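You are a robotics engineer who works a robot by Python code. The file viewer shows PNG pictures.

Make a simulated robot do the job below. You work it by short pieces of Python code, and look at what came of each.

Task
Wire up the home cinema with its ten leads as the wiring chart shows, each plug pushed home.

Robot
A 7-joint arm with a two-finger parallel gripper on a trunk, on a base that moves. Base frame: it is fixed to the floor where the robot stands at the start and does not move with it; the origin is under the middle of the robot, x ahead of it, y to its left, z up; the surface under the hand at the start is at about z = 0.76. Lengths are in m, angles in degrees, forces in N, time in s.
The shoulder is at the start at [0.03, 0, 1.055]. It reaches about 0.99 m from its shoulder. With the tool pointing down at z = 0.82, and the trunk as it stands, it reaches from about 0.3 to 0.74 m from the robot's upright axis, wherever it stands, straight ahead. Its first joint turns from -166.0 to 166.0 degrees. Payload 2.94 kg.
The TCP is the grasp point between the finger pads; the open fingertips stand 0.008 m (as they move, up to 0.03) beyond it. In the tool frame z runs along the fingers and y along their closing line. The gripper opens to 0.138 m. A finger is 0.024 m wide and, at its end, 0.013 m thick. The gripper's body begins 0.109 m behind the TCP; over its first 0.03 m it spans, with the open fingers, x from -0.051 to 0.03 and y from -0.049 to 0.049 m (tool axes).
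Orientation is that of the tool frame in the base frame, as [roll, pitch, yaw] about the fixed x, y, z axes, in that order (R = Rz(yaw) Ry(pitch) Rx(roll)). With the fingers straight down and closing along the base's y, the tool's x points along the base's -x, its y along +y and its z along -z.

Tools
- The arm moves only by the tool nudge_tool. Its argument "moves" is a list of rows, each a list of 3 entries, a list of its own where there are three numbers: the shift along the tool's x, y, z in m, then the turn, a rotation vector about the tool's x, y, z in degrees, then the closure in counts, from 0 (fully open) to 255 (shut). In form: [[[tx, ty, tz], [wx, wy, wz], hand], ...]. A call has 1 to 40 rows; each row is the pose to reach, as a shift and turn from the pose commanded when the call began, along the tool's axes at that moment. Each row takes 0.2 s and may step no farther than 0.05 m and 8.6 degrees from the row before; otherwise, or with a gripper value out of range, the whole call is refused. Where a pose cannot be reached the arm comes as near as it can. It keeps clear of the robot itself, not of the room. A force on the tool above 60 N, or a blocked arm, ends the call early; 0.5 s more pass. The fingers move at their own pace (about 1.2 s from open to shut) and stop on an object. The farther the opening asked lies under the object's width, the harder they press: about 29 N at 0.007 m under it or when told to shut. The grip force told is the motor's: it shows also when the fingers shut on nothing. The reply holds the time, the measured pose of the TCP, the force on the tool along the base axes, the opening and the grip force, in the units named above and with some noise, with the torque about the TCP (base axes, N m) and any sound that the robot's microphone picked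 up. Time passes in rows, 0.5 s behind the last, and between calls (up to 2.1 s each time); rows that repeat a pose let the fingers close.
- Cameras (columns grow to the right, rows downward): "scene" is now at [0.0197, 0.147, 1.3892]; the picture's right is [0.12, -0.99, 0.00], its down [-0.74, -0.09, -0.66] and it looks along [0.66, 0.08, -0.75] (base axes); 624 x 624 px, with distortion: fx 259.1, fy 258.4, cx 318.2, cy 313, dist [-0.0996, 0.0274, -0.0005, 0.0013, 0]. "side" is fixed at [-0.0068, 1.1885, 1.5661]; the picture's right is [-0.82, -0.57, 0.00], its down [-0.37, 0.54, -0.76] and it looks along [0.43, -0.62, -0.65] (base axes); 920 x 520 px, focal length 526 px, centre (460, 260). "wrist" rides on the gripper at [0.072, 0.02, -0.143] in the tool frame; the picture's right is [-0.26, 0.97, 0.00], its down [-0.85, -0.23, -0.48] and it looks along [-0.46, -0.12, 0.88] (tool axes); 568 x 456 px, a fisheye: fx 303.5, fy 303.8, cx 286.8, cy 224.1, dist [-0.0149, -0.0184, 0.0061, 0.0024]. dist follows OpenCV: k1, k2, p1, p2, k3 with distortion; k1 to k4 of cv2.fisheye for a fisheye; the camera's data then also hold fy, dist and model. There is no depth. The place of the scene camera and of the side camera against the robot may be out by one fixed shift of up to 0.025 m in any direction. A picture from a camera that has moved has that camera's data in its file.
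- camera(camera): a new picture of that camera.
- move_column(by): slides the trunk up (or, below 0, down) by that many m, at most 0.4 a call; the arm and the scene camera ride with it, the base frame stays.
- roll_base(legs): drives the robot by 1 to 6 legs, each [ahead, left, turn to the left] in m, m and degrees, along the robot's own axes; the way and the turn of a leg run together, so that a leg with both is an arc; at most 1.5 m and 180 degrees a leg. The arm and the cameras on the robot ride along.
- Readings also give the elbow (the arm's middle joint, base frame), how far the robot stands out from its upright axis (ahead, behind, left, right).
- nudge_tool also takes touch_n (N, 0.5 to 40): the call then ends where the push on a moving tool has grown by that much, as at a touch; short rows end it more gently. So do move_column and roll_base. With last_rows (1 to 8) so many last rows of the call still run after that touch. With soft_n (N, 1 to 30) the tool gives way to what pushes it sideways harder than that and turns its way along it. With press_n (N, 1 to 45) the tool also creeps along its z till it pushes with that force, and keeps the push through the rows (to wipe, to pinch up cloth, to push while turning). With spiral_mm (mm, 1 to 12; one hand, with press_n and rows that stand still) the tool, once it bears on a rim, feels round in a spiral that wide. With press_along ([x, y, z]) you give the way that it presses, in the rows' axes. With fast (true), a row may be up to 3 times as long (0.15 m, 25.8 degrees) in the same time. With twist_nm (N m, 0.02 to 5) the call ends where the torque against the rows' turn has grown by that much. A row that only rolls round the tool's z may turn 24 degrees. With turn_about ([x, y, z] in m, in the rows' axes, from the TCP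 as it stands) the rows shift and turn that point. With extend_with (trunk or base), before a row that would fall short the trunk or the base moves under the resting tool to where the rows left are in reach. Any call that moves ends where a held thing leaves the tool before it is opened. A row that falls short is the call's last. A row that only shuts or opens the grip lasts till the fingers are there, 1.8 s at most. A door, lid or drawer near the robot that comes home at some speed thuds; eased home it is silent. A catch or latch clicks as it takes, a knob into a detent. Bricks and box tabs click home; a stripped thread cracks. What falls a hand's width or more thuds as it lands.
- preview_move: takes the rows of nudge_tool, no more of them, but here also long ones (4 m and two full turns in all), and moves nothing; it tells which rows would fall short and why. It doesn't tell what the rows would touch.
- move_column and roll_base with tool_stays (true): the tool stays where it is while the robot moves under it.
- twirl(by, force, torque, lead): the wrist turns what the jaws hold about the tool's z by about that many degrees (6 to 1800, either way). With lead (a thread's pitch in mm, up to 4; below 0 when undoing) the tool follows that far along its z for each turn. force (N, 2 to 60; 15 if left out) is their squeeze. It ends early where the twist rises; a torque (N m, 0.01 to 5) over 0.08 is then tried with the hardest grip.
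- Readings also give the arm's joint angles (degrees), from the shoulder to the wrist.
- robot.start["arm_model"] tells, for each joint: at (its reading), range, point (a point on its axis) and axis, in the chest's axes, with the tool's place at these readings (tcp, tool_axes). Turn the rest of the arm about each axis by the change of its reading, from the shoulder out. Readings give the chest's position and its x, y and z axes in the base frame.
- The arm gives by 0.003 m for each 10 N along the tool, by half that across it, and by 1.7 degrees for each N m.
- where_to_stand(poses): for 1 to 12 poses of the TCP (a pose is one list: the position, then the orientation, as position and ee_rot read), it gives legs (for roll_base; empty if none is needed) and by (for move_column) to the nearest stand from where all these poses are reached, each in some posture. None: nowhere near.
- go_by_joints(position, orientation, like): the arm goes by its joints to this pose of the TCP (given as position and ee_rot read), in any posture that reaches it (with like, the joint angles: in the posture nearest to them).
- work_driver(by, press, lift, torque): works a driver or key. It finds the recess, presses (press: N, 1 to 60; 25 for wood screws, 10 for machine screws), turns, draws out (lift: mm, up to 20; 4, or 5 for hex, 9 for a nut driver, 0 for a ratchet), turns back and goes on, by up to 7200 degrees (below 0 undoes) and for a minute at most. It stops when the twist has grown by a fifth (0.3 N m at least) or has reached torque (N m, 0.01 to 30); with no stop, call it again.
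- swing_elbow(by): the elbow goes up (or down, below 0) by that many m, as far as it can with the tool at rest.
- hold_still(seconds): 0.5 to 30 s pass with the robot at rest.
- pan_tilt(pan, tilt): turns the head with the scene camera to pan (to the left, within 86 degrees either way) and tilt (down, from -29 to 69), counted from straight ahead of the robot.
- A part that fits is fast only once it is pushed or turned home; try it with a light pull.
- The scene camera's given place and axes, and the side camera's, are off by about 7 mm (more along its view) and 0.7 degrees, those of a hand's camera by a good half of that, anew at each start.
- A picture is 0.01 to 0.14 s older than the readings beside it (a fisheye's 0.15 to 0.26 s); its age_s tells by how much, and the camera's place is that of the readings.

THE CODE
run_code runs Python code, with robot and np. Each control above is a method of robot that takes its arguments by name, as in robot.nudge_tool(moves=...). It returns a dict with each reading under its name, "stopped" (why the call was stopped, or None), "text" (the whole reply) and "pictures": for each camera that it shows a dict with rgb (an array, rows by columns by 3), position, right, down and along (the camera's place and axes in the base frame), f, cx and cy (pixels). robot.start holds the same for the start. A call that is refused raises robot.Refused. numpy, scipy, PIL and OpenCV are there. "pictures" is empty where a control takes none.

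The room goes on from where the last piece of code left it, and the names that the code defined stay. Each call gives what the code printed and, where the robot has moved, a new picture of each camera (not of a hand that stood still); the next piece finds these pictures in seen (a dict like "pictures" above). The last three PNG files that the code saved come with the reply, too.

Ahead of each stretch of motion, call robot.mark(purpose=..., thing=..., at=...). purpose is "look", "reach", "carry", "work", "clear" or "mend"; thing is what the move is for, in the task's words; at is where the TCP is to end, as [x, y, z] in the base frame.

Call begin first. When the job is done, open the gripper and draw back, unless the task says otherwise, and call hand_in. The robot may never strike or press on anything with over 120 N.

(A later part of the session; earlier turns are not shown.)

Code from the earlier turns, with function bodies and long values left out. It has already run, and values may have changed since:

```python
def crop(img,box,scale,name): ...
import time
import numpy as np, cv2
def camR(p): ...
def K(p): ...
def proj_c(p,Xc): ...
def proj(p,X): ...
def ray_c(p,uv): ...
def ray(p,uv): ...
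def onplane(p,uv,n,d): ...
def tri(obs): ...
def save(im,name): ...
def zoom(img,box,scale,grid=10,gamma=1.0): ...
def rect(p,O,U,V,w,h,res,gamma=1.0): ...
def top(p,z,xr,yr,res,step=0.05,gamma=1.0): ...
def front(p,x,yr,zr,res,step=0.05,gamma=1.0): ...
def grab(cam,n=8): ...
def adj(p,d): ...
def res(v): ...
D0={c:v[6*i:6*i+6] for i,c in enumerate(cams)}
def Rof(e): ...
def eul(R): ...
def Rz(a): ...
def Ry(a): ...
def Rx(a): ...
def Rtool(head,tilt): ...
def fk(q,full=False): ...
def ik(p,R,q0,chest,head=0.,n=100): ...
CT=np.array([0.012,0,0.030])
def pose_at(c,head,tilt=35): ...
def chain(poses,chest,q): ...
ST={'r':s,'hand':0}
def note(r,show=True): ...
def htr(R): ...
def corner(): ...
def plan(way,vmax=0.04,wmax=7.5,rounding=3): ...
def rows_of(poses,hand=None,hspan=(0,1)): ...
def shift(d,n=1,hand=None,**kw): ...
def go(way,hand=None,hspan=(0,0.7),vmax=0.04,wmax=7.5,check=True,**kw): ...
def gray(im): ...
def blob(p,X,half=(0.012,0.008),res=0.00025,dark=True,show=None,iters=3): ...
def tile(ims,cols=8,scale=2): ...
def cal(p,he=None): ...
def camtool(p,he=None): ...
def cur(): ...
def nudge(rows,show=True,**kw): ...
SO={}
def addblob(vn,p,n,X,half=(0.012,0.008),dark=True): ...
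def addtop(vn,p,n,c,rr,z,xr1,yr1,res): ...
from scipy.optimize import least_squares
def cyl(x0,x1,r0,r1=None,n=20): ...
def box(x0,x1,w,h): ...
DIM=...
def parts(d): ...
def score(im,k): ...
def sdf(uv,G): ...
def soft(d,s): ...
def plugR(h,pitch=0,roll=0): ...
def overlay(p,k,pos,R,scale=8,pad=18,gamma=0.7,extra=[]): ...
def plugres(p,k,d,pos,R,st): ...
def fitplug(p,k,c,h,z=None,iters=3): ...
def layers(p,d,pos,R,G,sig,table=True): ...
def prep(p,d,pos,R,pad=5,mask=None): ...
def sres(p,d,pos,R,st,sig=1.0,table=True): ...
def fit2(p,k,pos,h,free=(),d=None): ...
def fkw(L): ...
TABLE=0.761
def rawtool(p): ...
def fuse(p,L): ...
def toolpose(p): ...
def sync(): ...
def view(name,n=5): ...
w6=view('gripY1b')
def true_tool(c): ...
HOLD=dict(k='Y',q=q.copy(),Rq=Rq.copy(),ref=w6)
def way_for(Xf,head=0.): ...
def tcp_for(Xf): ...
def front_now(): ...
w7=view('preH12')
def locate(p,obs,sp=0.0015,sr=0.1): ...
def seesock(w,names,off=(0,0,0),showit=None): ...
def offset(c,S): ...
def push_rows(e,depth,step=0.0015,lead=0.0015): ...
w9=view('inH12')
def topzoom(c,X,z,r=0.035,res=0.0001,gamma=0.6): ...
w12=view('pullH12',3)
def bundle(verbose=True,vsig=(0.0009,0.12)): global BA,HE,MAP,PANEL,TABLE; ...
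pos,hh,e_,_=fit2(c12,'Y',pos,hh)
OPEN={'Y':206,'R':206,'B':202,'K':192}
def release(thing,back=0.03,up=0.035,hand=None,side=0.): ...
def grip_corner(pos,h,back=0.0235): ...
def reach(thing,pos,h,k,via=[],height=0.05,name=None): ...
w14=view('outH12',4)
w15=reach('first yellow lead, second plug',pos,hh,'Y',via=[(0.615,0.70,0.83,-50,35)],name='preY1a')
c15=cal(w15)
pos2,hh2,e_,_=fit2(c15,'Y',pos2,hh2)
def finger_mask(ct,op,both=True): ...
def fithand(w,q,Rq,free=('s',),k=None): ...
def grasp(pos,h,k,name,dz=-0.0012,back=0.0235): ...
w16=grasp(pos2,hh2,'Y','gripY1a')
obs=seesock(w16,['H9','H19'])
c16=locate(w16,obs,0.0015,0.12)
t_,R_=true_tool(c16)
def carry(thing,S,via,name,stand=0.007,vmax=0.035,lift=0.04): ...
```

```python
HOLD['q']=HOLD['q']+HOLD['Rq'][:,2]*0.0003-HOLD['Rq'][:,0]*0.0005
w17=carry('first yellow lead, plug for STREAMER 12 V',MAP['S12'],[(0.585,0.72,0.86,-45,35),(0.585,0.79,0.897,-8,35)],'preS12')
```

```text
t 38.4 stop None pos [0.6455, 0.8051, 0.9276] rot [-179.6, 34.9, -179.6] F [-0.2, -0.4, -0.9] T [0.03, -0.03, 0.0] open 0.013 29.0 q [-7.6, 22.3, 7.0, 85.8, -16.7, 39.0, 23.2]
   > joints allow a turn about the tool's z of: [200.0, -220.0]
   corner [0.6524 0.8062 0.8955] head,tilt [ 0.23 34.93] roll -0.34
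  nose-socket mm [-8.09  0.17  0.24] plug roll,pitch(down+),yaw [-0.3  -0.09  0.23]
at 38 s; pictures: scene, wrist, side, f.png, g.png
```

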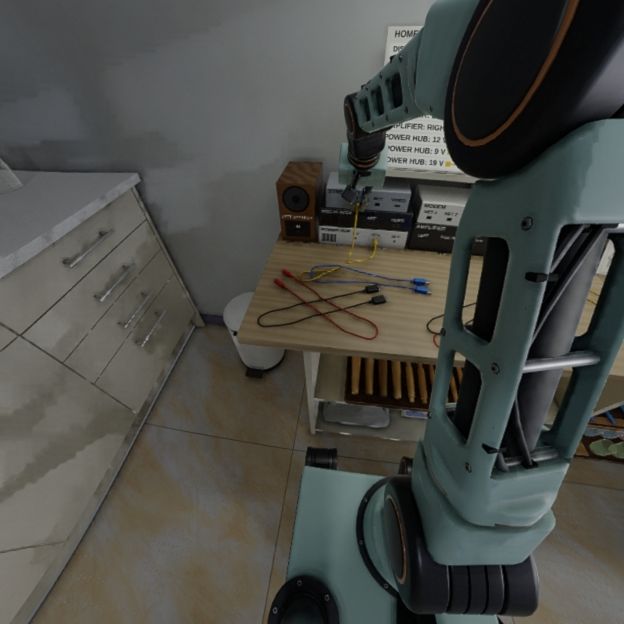

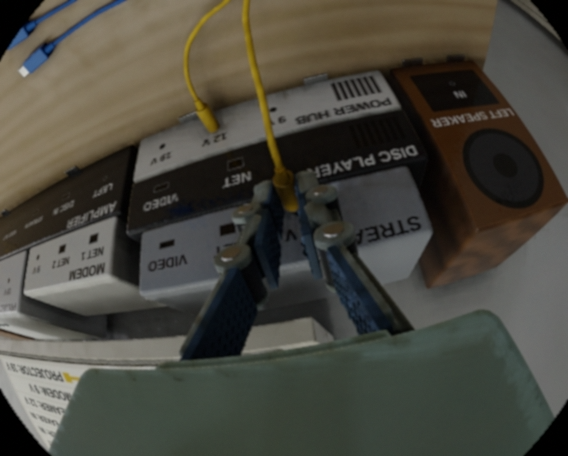

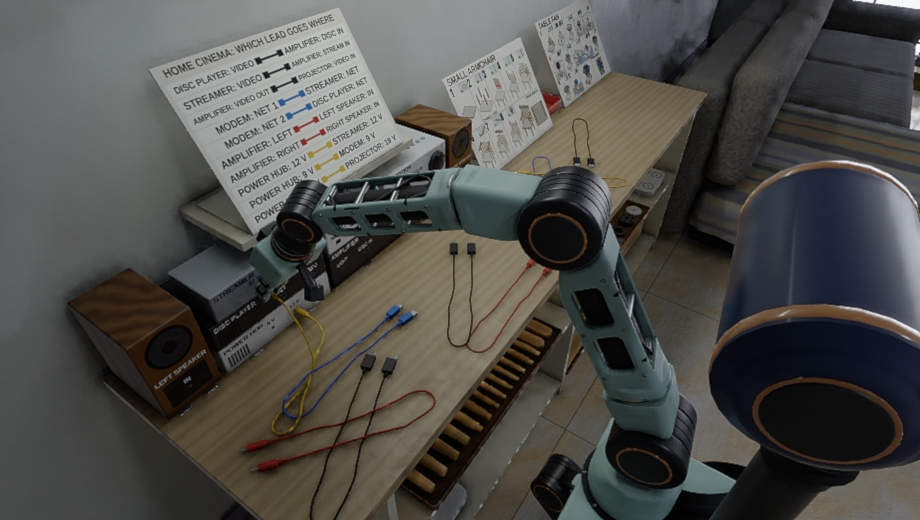

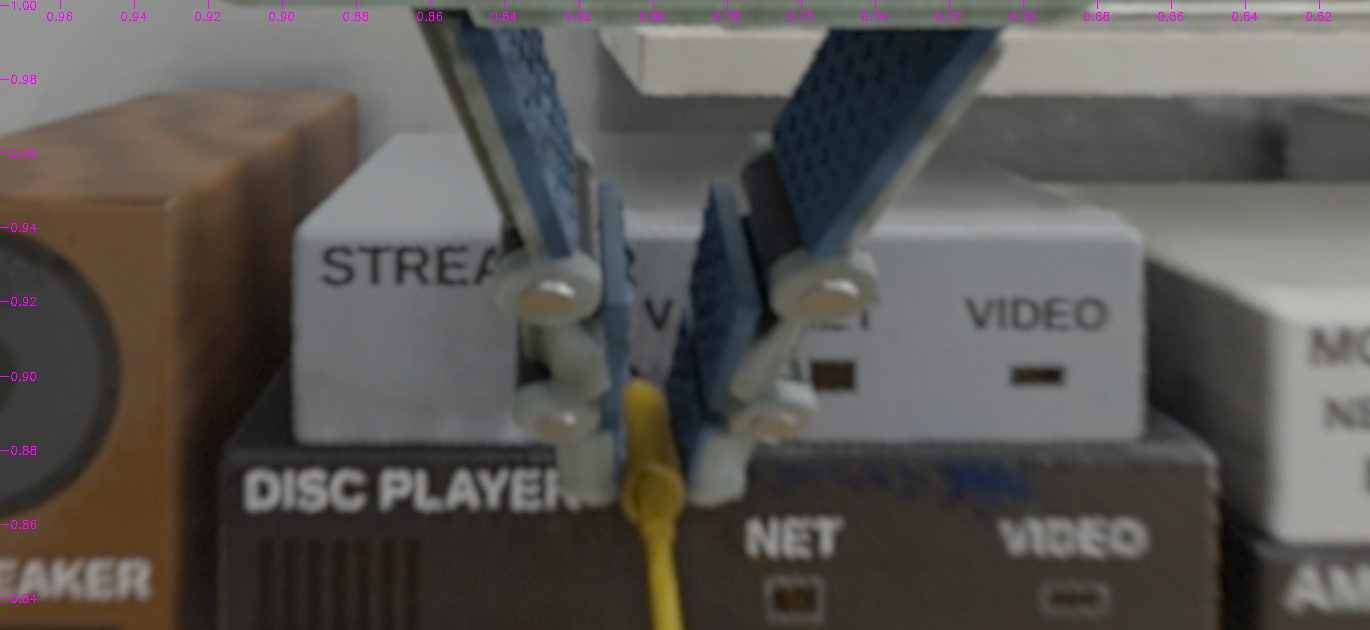

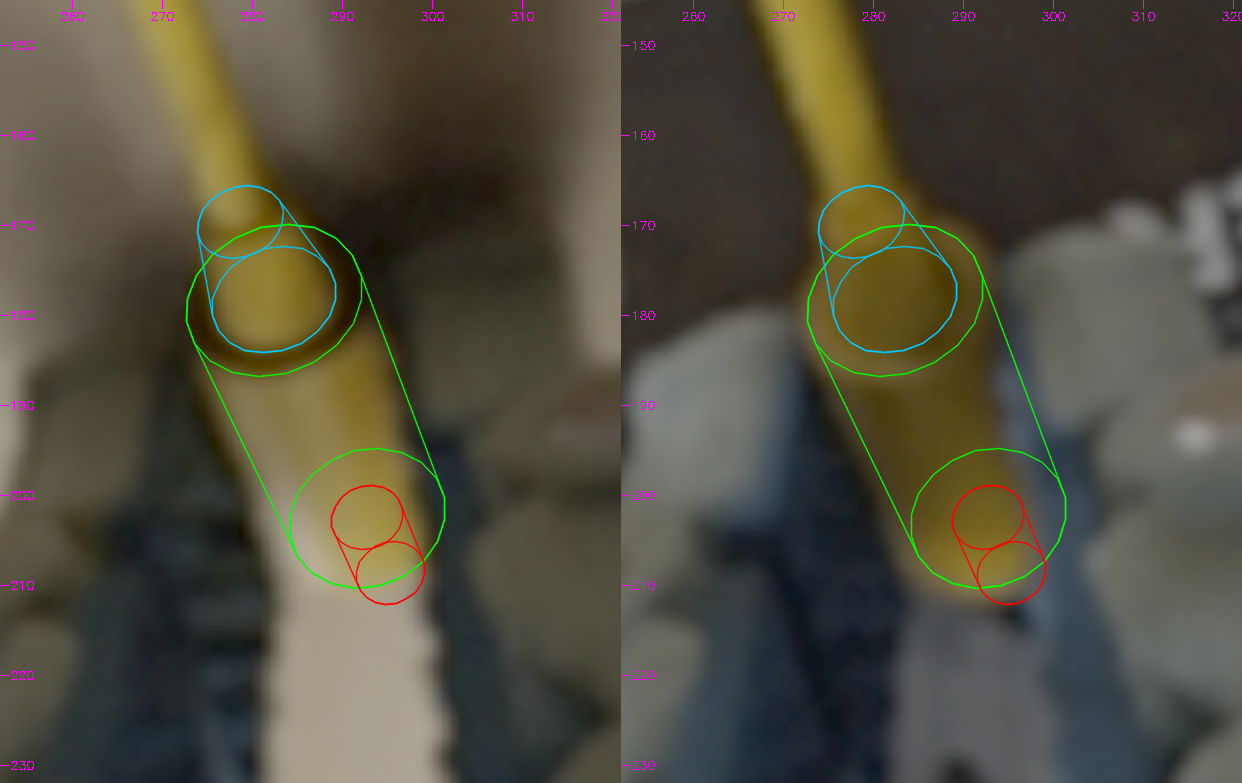

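```python
KIND={'H9':'Y','H12':'Y','H19':'Y','S12':'Y','M9':'Y','P19':'Y','SNET':'B','DNET':'B','MN1':'B','MN2':'B','SVID':'K','DVID':'K','ADISC':'K','ASTR':'K','AVOUT':'K','PVID':'K','LS':'R','RS':'R','ALEFT':'R','ARIGHT':'R'}
HOLE={'Y':(0.0062,0.0062),'R':(0.0042,0.0042),'B':(0.0124,0.0088),'K':(0.0146,0.0052)}
def outline(k,X,grow=0.):
    w,h=HOLE[k]; w=w/2+grow; h=h/2+grow
    if k in 'YR': a=np.arange(20)*np.pi/10; return X+np.c_[0*a,w*np.cos(a),h*np.sin(a)]
    return X+np.array([[0,w,h],[0,-w,h],[0,-w,-h],[0,w,-h]])
def sockfit(c,n,X=None,search=0.004,show=None):
    k=KIND[n]; X=np.array(MAP[n] if X is None else X,float); g=255*(gray(c['rgb'])/255)**0.7
    def mk(Xc,m):
        o=proj(c,outline(k,Xc,m)); x0,y0=np.maximum((o.min(0)-2).astype(int),0); x1,y1=np.minimum((o.max(0)+3).astype(int),g.shape[::-1])
        G=np.stack(np.meshgrid(np.arange(x0,x1),np.arange(y0,y1)),-1).reshape(-1,2); G=G[sdf(o,G)<1.0]
        return G.astype(float),g[G[:,1],G[:,0]]
    def f(v,G,I,full=False):
        Xc=X+[0,v[0]*1e-3,v[1]*1e-3]; hole=soft(sdf(proj(c,outline(k,Xc)),G),1.0); ring=soft(sdf(proj(c,outline(k,Xc,0.0012)),G),1.0)-hole
        U=G-G.mean(0); A=np.c_[np.ones(len(G)),U/10,hole,ring]; co=np.linalg.lstsq(A,I,rcond=None)[0]
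        return (A@co-I,co) if full else A@co-I
    best=None
    for a in np.arange(-search,search+1e-9,0.001):
        for b in np.arange(-search,search+1e-9,0.001):
            G,I=mk(X+[0,a,b],0.003)
            if len(I)<20: continue
            e,co=f([a*1e3,b*1e3],G,I,True); U=np.c_[np.ones(len(G)),G-G.mean(0)]; e0=U@np.linalg.lstsq(U,I,rcond=None)[0]-I
            sc=(e**2).mean()/((e0**2).mean()+1)
            if co[3]-co[4]<0 and (best is None or sc<best[0]): best=(sc,a,b)
    if best is None: return None,None,1
    v=np.array(best[1:])*1e3; G,I=mk(X+[0,best[1],best[2]],0.003)
    sol=least_squares(lambda u:f(u-50,G,I),v+50,diff_step=1e-4,loss='soft_l1',f_scale=3); v=sol.x-50
    U=np.c_[np.ones(len(G)),G-G.mean(0)]; e0=U@np.linalg.lstsq(U,I,rcond=None)[0]-I; sc=(sol.fun**2).mean()/((e0**2).mean()+1)
    Xc=X+[0,v[0]*1e-3,v[1]*1e-3]
    if show is not None:
        res=0.00015; im=rect(c,Xc+[0,0.013,0.01],[0,-1,0],[0,0,-1],0.026,0.02,res,0.55)
        o=outline(k,np.zeros(3)); cv2.polylines(im,[np.round(np.c_[(0.013-o[:,1])/res,(0.01-o[:,2])/res]).astype(np.int32)],True,(255,0,0),1)
        cv2.putText(im,'%s %.2f'%(n,sc),(2,12),0,0.45,(0,255,0),1); show.append(im)
    return proj(c,Xc),Xc,sc
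USED=set(['H12'])
def fix(w,S=None,names=None,keep=True,maxd=0.23,thr=0.2,skip=()):
    c=cal(w); ct=camtool(w); show=[]; obs={}
    near=np.array(S) if S is not None else toolpose(w)[0]
    for n in (names or [n for n in KIND if n in MAP and n not in USED and n not in skip]):
        X=MAP[n]; Xc=(X-c['position'])@camR(c); uv=proj(c,X)
        if not names:
            if np.linalg.norm(X-near)>maxd or Xc[2]<0.03 or not(12<uv[0]<556 and 12<uv[1]<325 +(30 if uv[0]<160 else 0)): continue
            if w['rgb'][int(uv[1]),int(uv[0])].max()<3: continue
        uv,Xb,sc=sockfit(c,n,search=0.003,show=show)
        if sc<thr: obs[n]=uv
    cl=locate(w,obs,0.0013,0.15) if obs else c
    if keep:
        for n,uv in obs.items(): SO[(w['name'],n)]=uv
    if show: save(tile(show,8,1),'s.png')
    return cl
for n,X in {'DNET':(0.761,0.842),'DVID':(0.685,0.842),'ALEFT':(0.600,0.7995),'ADISC':(0.526,0.7995),'ASTR':(0.450,0.7995),'AVOUT':(0.370,0.7995),'LS':(0.981,0.7985),'ARIGHT':(0.263,0.7995),'RS':(0.14,0.7985)}.items(): MAP[n]=np.r_[PANEL,X]
NEW={'DNET','DVID','ALEFT','ADISC','ASTR','AVOUT','LS','ARIGHT','RS'}
t=time.time()
c17=fix(w17,MAP['S12'],['SVID','H19','MN1','MN2','SNET','H9']); e=offset(c17,MAP['S12']); print(time.time()-t)
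show=[]
for n in ['DNET','DVID','ALEFT','LS','ADISC']:
    uv,Xb,sc=sockfit(c17,n,show=show); print(n,Xb,round(sc,2))
    if sc<0.3: SO[('preS12',n)]=uv
for vn,ns_ in (('preY1b',['DNET','DVID','ALEFT']),('preH12',['ALEFT','ADISC','ASTR'])):
    for n in ns_:
        uv,Xb,sc=sockfit(BA['cams'][vn],n,show=show); print(vn,n,Xb,round(sc,2))
        if sc<0.3: SO[(vn,n)]=uv
save(tile(show,8,1),'a.png')
```

```text
shift mm [ 0.57 -0.6   1.56] deg [-0.02  0.11 -0.03] px {'SVID': (0.1, 0.0), 'H19': (-0.3, -0.0), 'MN1': (-0.1, 0.1), 'MN2': (0.2, -0.3), 'SNET': (0.1, 0.1), 'H9': (-0.0, -0.0)}
  nose-socket mm [-7.74 -0.58  1.45] plug roll,pitch(down+),yaw [-0.32  0.02  0.2 ]
0.5749979019165039
DNET [0.6935 0.761  0.841 ] 0.15
DVID [0.6935 0.6856 0.8412] 0.13
ALEFT [0.6935 0.6012 0.7999] 0.07
LS [0.6935 0.9827 0.7986] 0.05
ADISC [0.6935 0.5249 0.7994] 0.39
preY1b DNET [0.6935 0.7608 0.8408] 0.04
preY1b DVID [0.6935 0.6852 0.8411] 0.08
preY1b ALEFT [0.6935 0.6004 0.7995] 0.12
preH12 ALEFT [0.6935 0.6002 0.7992] 0.04
preH12 ADISC [0.6935 0.5254 0.7993] 0.29
preH12 ASTR [0.6935 0.4496 0.7996] 0.25
at 38 s; pictures: s.png, a.png
```

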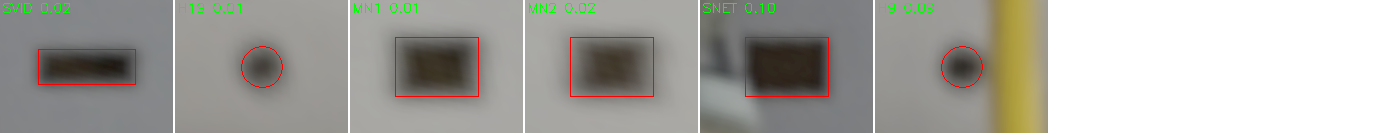

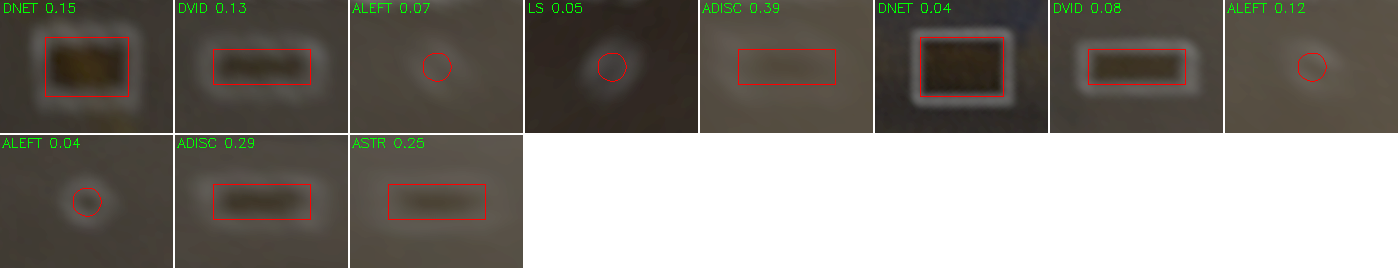

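```python
def enter(thing,n,e,depth=0.003,touch=5,name=None,bias=(0,0)):
    S=MAP[n]; robot.mark(purpose='work',thing=thing,at=tcp_for(S))
    e=np.array(e)-np.r_[0,bias]
    r=nudge(push_rows(e,depth,0.0017,0.002),touch_n=touch); w=view('in'+n+(name or ''),4); c=fix(w,S,skip=(n,)); e=offset(c,S)
    save(np.hstack([overlay(camtool(w_),HOLD['k'],HOLD['q'],HOLD['Rq'],9,20,0.55) for w_ in (HOLD['ref'],w)]),'g.png')
    return r,e
bundle(False)
c17=fix(w17,MAP['S12'],['SVID','H19','MN1','MN2','SNET','H9','DNET','DVID']); e=offset(c17,MAP['S12'])
r,e=enter('push the yellow plug home in STREAMER 12 V','S12',e)
```

```text
HE [ 0.2064 -0.4933 -4.7889] [ 0.3151 -0.2813  0.351 ] sd [0.4319 0.3817 0.6809] [0.0957 0.106  0.0893]
tips,table,panel [0.0079 0.0293 0.7596 0.6933] [0.0005 0.0008 0.0008 0.0006] rms 0.4759452339394006 stands [-0.0019 -0.0007 -0.0001  0.      0.     -0.    ]
Q [-0.0122 -0.      0.0404] ex 0.0008033646356244708 seat [ 0.3343 -0.0506  0.1414] grip h 5.879555658147351 corner h 0.5388253351191752
  shift mm [ 0.35 -0.69  1.24] deg [-0.03  0.06 -0.03] px {'SVID': (0.1, 0.0), 'H19': (-0.1, -0.0), 'MN1': (-0.0, 0.0), 'MN2': (0.1, -0.1), 'SNET': (0.0, 0.0), 'H9': (0.1, 0.0), 'DNET': (-0.1, -0.0), 'DVID': (-0.1, 0.0)}
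  nose-socket mm [-7.72 -0.61  1.44] plug roll,pitch(down+),yaw [-0.32 -0.03  0.2 ]
t 39.7 stop None pos [0.6557, 0.8064, 0.9265] rot [-179.7, 34.7, -179.7] F [-4.8, 0.4, -0.5] T [0.0, 0.12, 0.02] open 0.0128 29.0 q [-7.6, 24.0, 7.0, 83.3, -16.6, 39.9, 22.9]
   > joints allow a turn about the tool's z of: [200.0, -220.0]
   corner [0.6632 0.8064 0.8958] head,tilt [ 0.13 34.74] roll -0.26
  shift mm [-1.42  0.16 -0.95] deg [-0.08  0.02  0.07] px {'H9': (0.2, 0.0), 'H19': (0.0, 0.0), 'SNET': (-0.1, -0.1), 'DNET': (-0.1, -0.0), 'MN1': (0.1, 0.1), 'SVID': (0.1, -0.1), 'DVID': (-0.1, 0.1), 'LS': (0.0, 0.0), 'ALEFT': (-0.1, 0.0)}
  nose-socket mm [ 1.46  0.6  -0.35] plug roll,pitch(down+),yaw [-0.29  0.11  0.2 ]
at 40 s; pictures: scene, wrist, side, s.png, g.png
```

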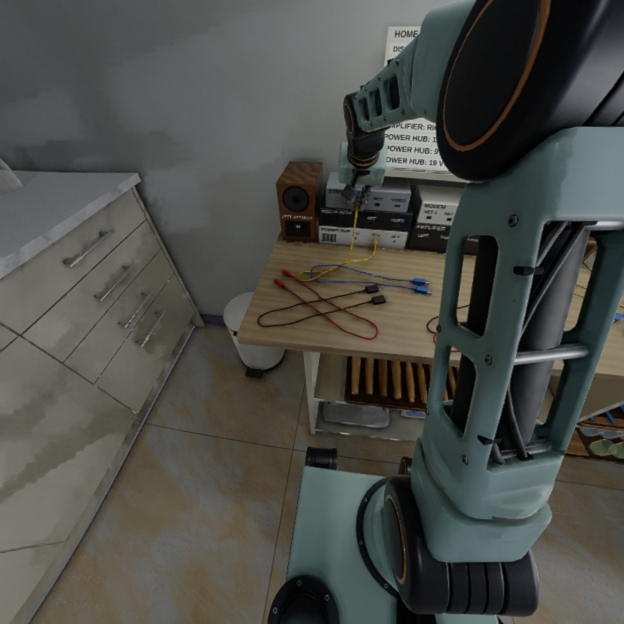

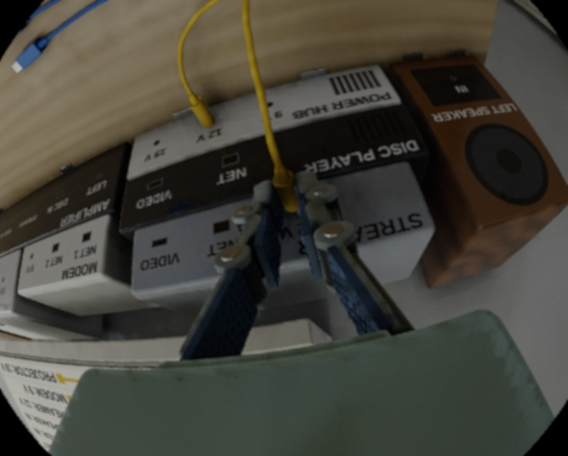

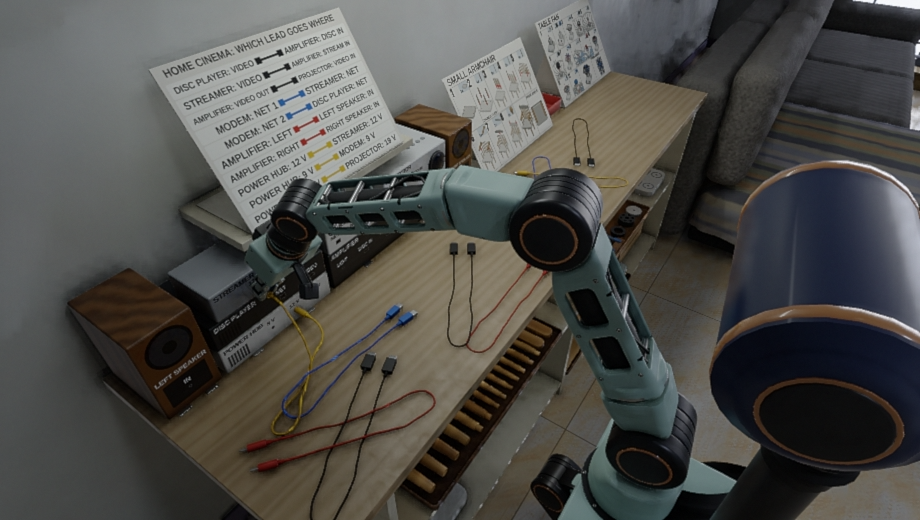

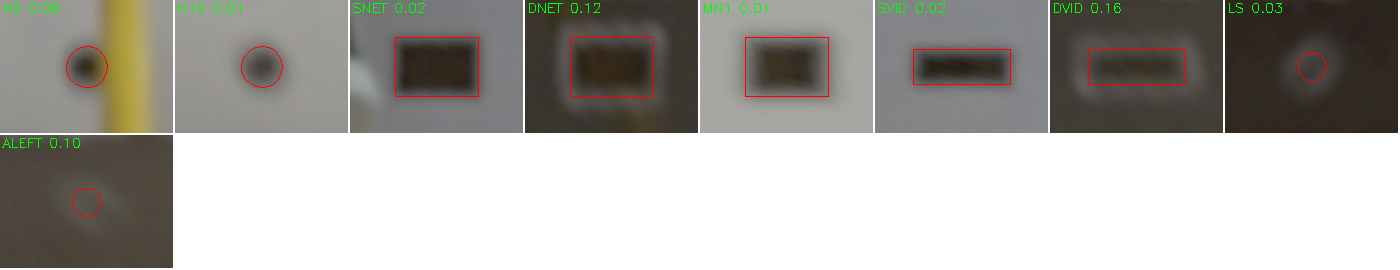

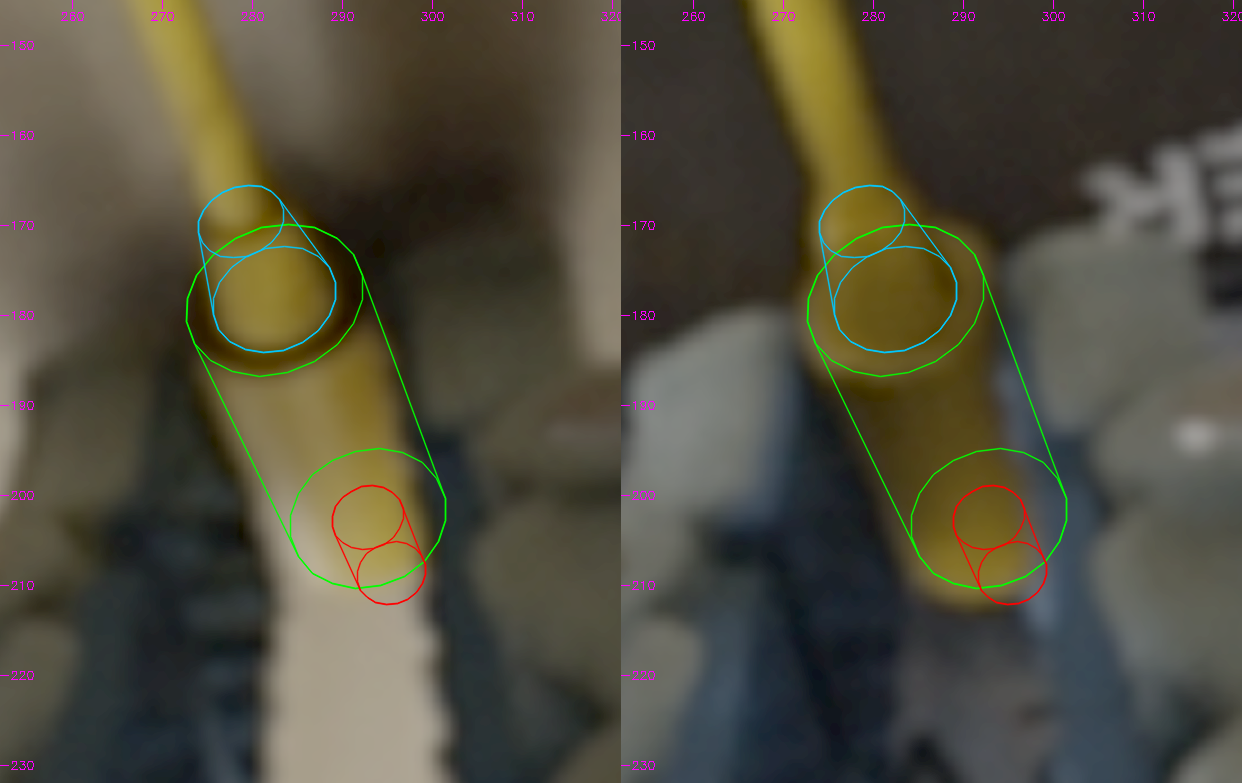

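```python
def home(n,e,fmax=18,lat=True,name='',pull=True):
    S=MAP[n]; d=DIM[HOLD['k']]; f0=max(0,-ST['r']['force'][0])
    go_=d['nl']+0.0004-e[0]+(fmax-1.5-f0)/2200
    dl=-np.array(e[1:])*(0.7 if lat else 0)
    p,R=cur(); k=int(np.ceil(go_/0.002))
    rows=rows_of([(p+np.r_[go_*(i+1)/k,dl*min(1,(i+1)/2)],R) for i in range(k)])
    r=nudge(rows,touch_n=max(3,fmax+2-f0)); snap='heard' in r['text']
    w=view('home'+n+name,3); c=fix(w,S,skip=(n,)); e=offset(c,S)
    save(np.hstack([overlay(camtool(w_),HOLD['k'],HOLD['q'],HOLD['Rq'],9,20,0.55) for w_ in (HOLD['ref'],w)]),'g.png')
    if snap and pull: tug(n)
    return r,e
def tug(n):
    f=max(0,-ST['r']['force'][0]); back=f/2000+0.0028
    r=shift([-back,0,-0.0003],3); USED.add(n)
    w=view('tug'+n,2); c=fix(w,MAP[n],keep=False); return offset(c,MAP[n])
r,e=home('S12',e)
```

```text
t 41.3 stop None pos [0.6625, 0.8056, 0.927] rot [-179.7, 33.9, -179.6] F [-16.8, -0.9, 0.6] T [-0.05, 0.38, 0.05] open 0.0128 29.5 q [-7.2, 25.8, 7.4, 80.4, -16.0, 41.9, 21.8]
   > joints allow a turn about the tool's z of: [190.0, -220.0]
   > heard: snap
   corner [0.6693 0.8064 0.8947] head,tilt [ 0.25 33.93] roll -0.28
  shift mm [0.05 0.58 0.31] deg [-0.09 -0.08 -0.08] px {'H9': (0.0, 0.0), 'H19': (-0.1, 0.0), 'SNET': (-0.1, -0.1), 'DNET': (0.1, -0.1), 'MN1': (-0.1, 0.1), 'SVID': (0.1, -0.0), 'DVID': (0.1, -0.0), 'LS': (0.0, 0.1), 'ALEFT': (-0.0, 0.1)}
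  nose-socket mm [ 9.23  0.52 -0.43] plug roll,pitch(down+),yaw [-0.33  0.83  0.16]
t 42.2 stop None pos [0.6617, 0.8063, 0.9252] rot [-179.8, 35.3, -179.7] F [7.0, 0.7, -1.9] T [0.04, -0.11, 0.09] open 0.0128 28.8 q [-7.5, 24.4, 6.9, 82.9, -16.6, 39.2, 22.6]
   > joints allow a turn about the tool's z of: [200.0, -220.0]
   corner [0.668  0.8059 0.8951] head,tilt [ 0.27 35.32] roll -0.21
  shift mm [1.45 0.86 0.3 ] deg [-0.12  0.24  0.01] px {'H9': (-0.1, 0.0), 'H19': (-0.1, -0.2), 'SNET': (0.0, 0.1), 'DNET': (-0.0, -0.0), 'MN1': (0.0, -0.0), 'SVID': (0.4, 0.0), 'DVID': (-0.0, 0.0), 'LS': (0.0, 0.0), 'ALEFT': (-0.0, 0.1)}
  nose-socket mm [ 8.73  0.56 -0.26] plug roll,pitch(down+),yaw [-0.28 -0.24  0.28]
at 42 s; pictures: scene, wrist, side, g.png, s.png
```

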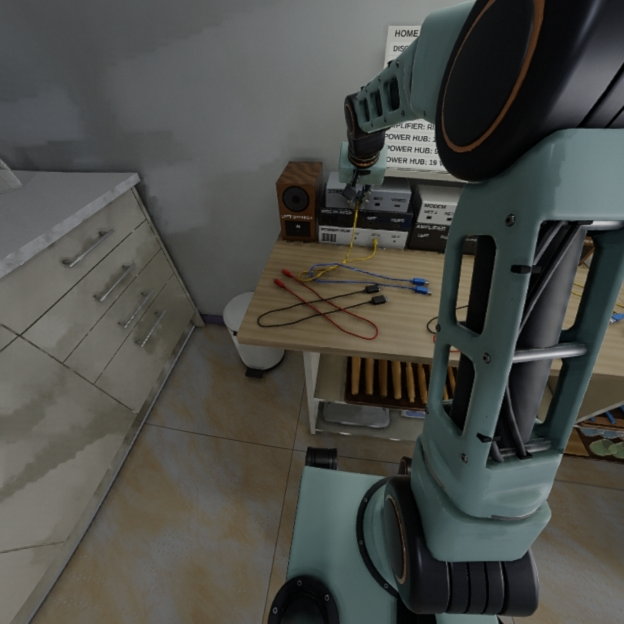

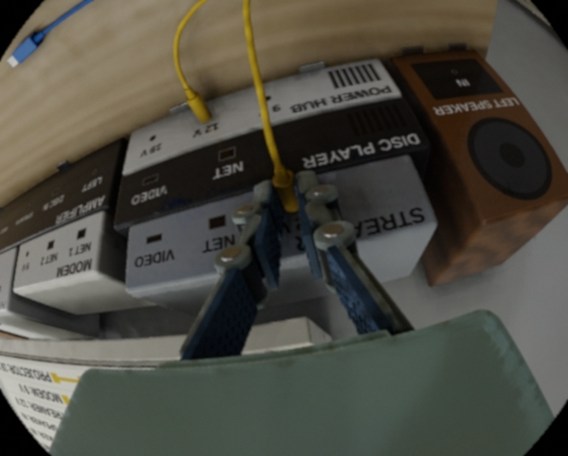

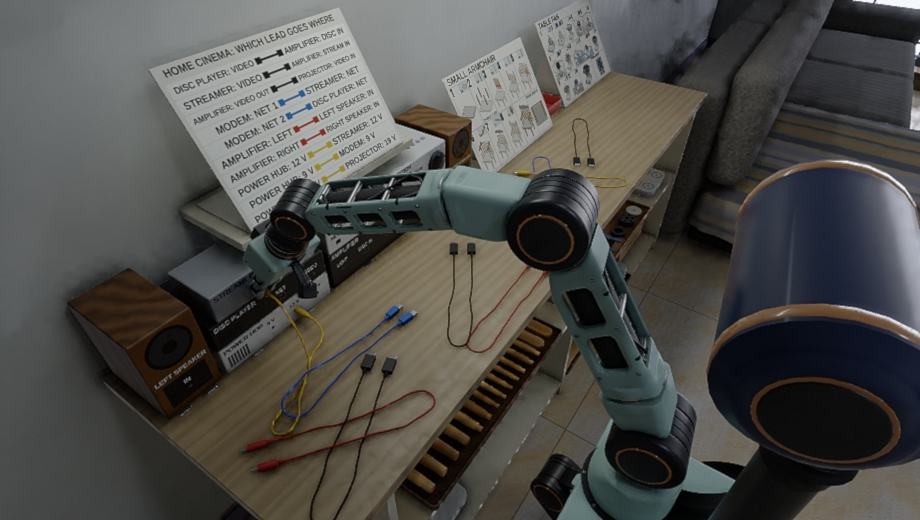

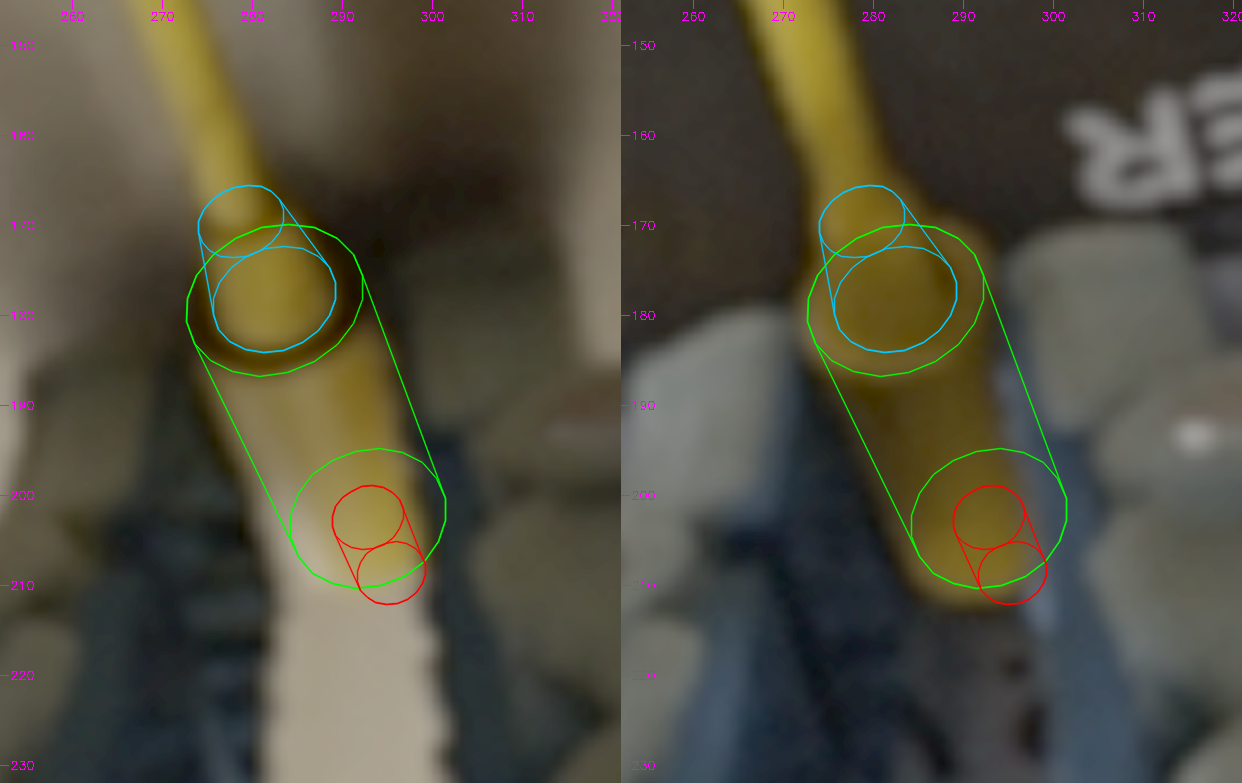

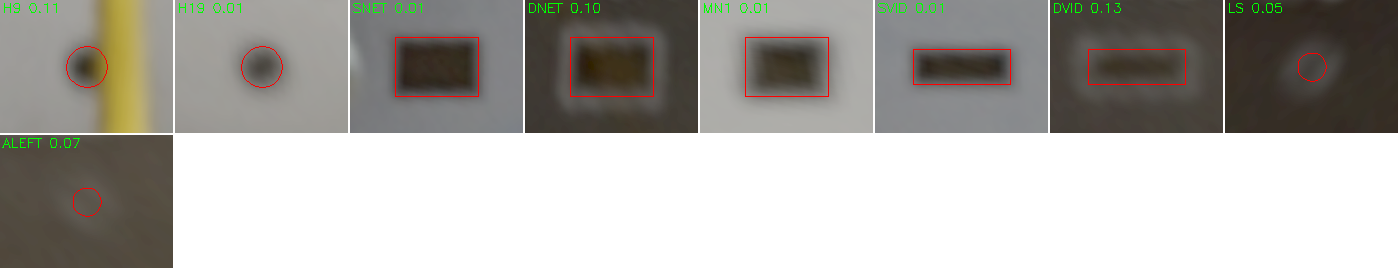

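```python
def tug(n):
    f=max(0,-ST['r']['force'][0]); back=f/2200+0.0022
    r=shift([-back,0,-0.0003],3); USED.add(n)
    w=view('tug'+n,2); c=fix(w,MAP[n],keep=False); return offset(c,MAP[n])
for vn in ('inS12','homeS12'): SO.pop((vn,'H9'),None)
r=release('first yellow lead, plug in STREAMER 12 V')
w18=view('outS12',4); c18=fix(w18,MAP['S12'],keep=False)
def survey(w=None,xr=(0.3,0.72),yr=(0.3,1.1),res=0.0006):
    sd=adj(grab('side',2),D0['side']); a=top(sd,TABLE+0.004,xr,yr,res,0.05,0.7)
    if w is not None: a=np.vstack([a,top(cal(w),TABLE+0.004,xr,yr,res,0.05,0.7)])
    save(a,'a.png'); return sd
sd=survey(w18)
```

```text
t 44.8 stop None pos [0.6289, 0.8066, 0.9608] rot [-179.9, 35.3, -179.7] F [0.3, -0.3, -0.3] T [-0.01, -0.01, 0.04] open 0.0267 0.0 q [-7.5, 18.4, 7.4, 86.1, -15.6, 42.1, 22.3]
   > joints allow a turn about the tool's z of: [200.0, -210.0]
   corner [0.6374 0.8061 0.9291] head,tilt [ 0.27 35.35] roll -0.17
  shift mm [-0.1   0.86  0.56] deg [-0.1   0.03  0.01] px {'H19': (-0.0, -0.1), 'SNET': (-0.1, 0.0), 'DNET': (0.0, -0.0), 'MN1': (0.0, -0.0), 'SVID': (0.2, -0.0), 'LS': (0.0, 0.0), 'ALEFT': (-0.2, 0.1)}
at 45 s; pictures: scene, wrist, side, s.png, a.png
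```

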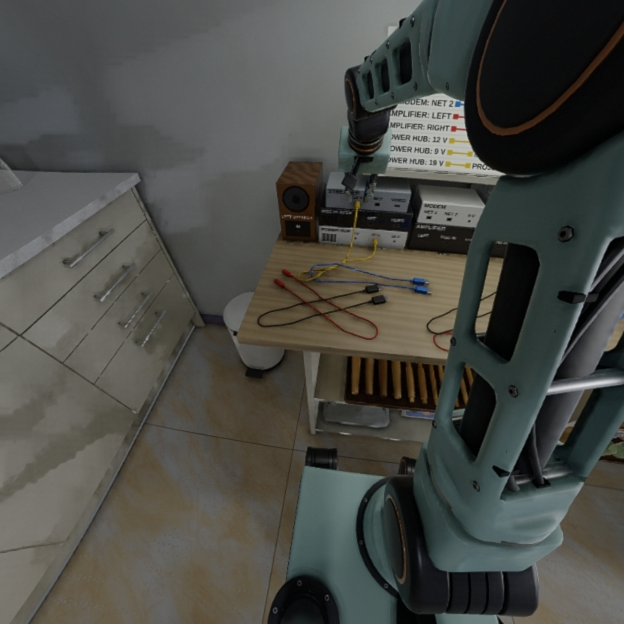

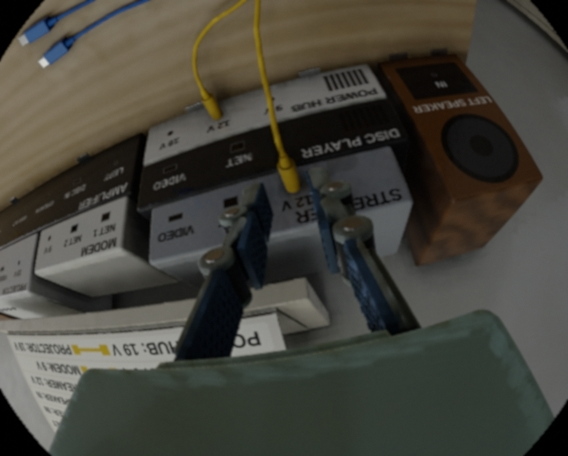

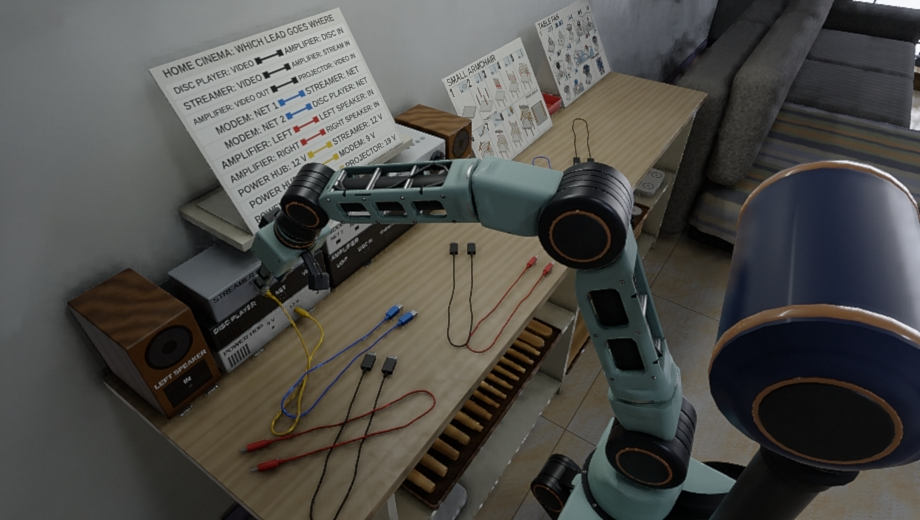

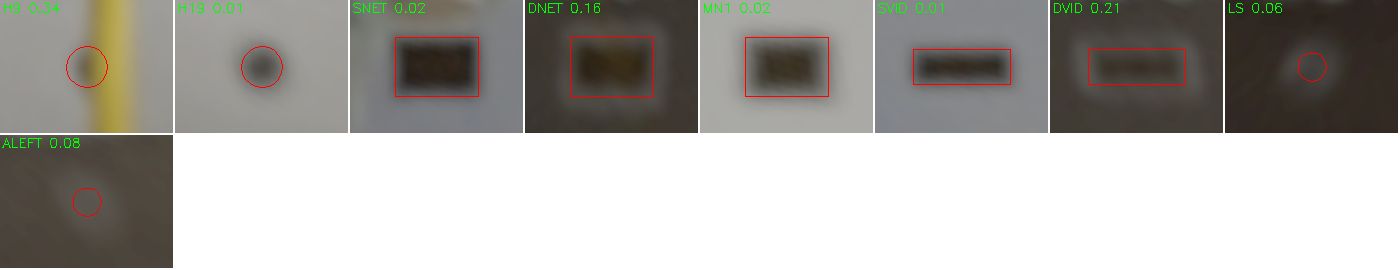

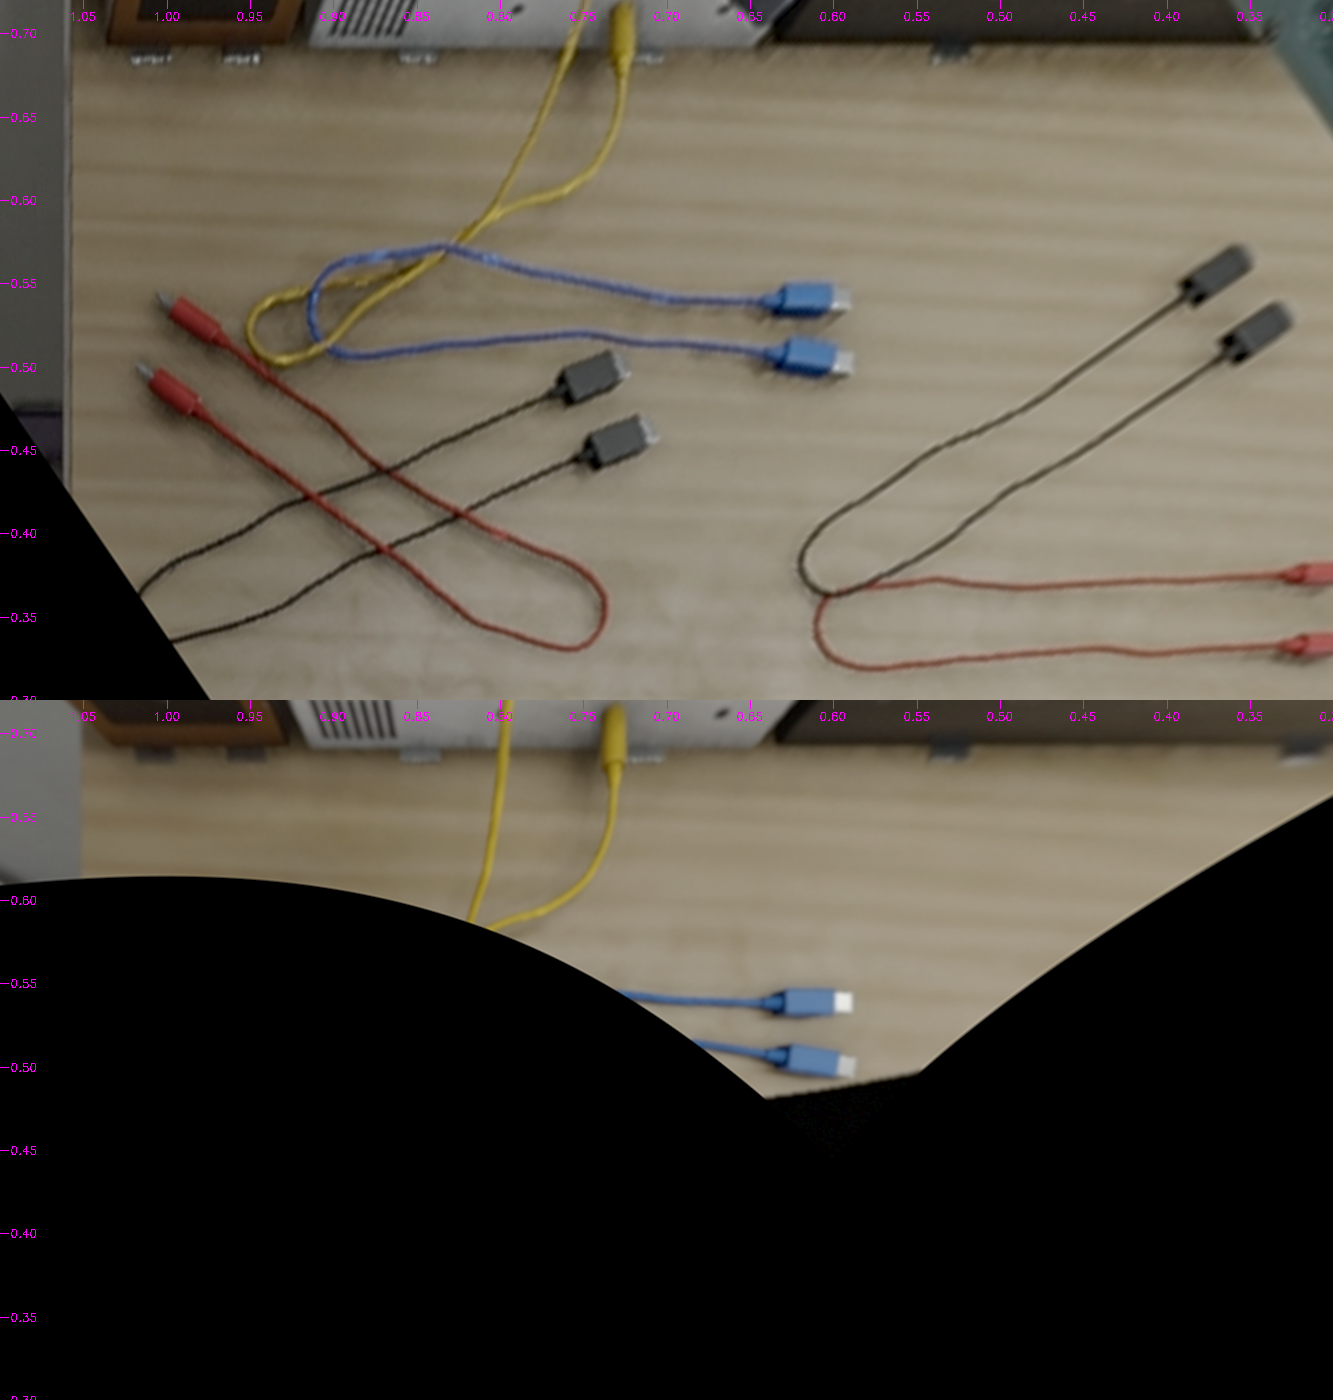

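```python
def findplug(c,k,mid,h):
    pos,hh,e_=fitplug(c,k,mid,h); pos,hh,e_,_=fit2(c,k,pos,hh); print('  plug',k,pos,round(hh,1),'rms %.1f'%e_); return pos,hh
def refind(w,k,pos,hh,pad=30):
    c=cal(w); pos,hh=findplug(c,k,pos-Rz(hh)[:,0]*DIM[k]['L']/2,hh); save(overlay(c,k,pos,plugR(hh),7,pad),'a.png'); return pos,hh
pos,hh=findplug(c18,'B',(0.539,0.617),-90)
OPEN['B']=212
w=reach('first blue lead, first plug',pos,hh,'B',via=[(0.59,0.72,0.93,-35,35)],name='preB1a')
pos,hh=refind(w,'B',pos,hh,45)
```

```text
plug B [0.5377 0.606  0.7656] -89.3 rms 7.7
t 48.0 stop None pos [0.5356, 0.6366, 0.842] rot [-179.8, 34.9, 90.9] F [-0.4, 0.4, -0.3] T [0.02, 0.0, 0.03] open 0.0237 0.0 q [-21.2, 33.4, -15.8, 83.9, -27.6, 70.9, 107.9]
   > joints allow a turn about the tool's z of: [120.0, -300.0]
   corner [0.5358 0.63   0.8105] head,tilt [-89.26  34.94] roll -0.21
  plug B [0.5372 0.6054 0.7656] -91.9 rms 8.1
at 48 s; pictures: scene, wrist, side, a.png
```

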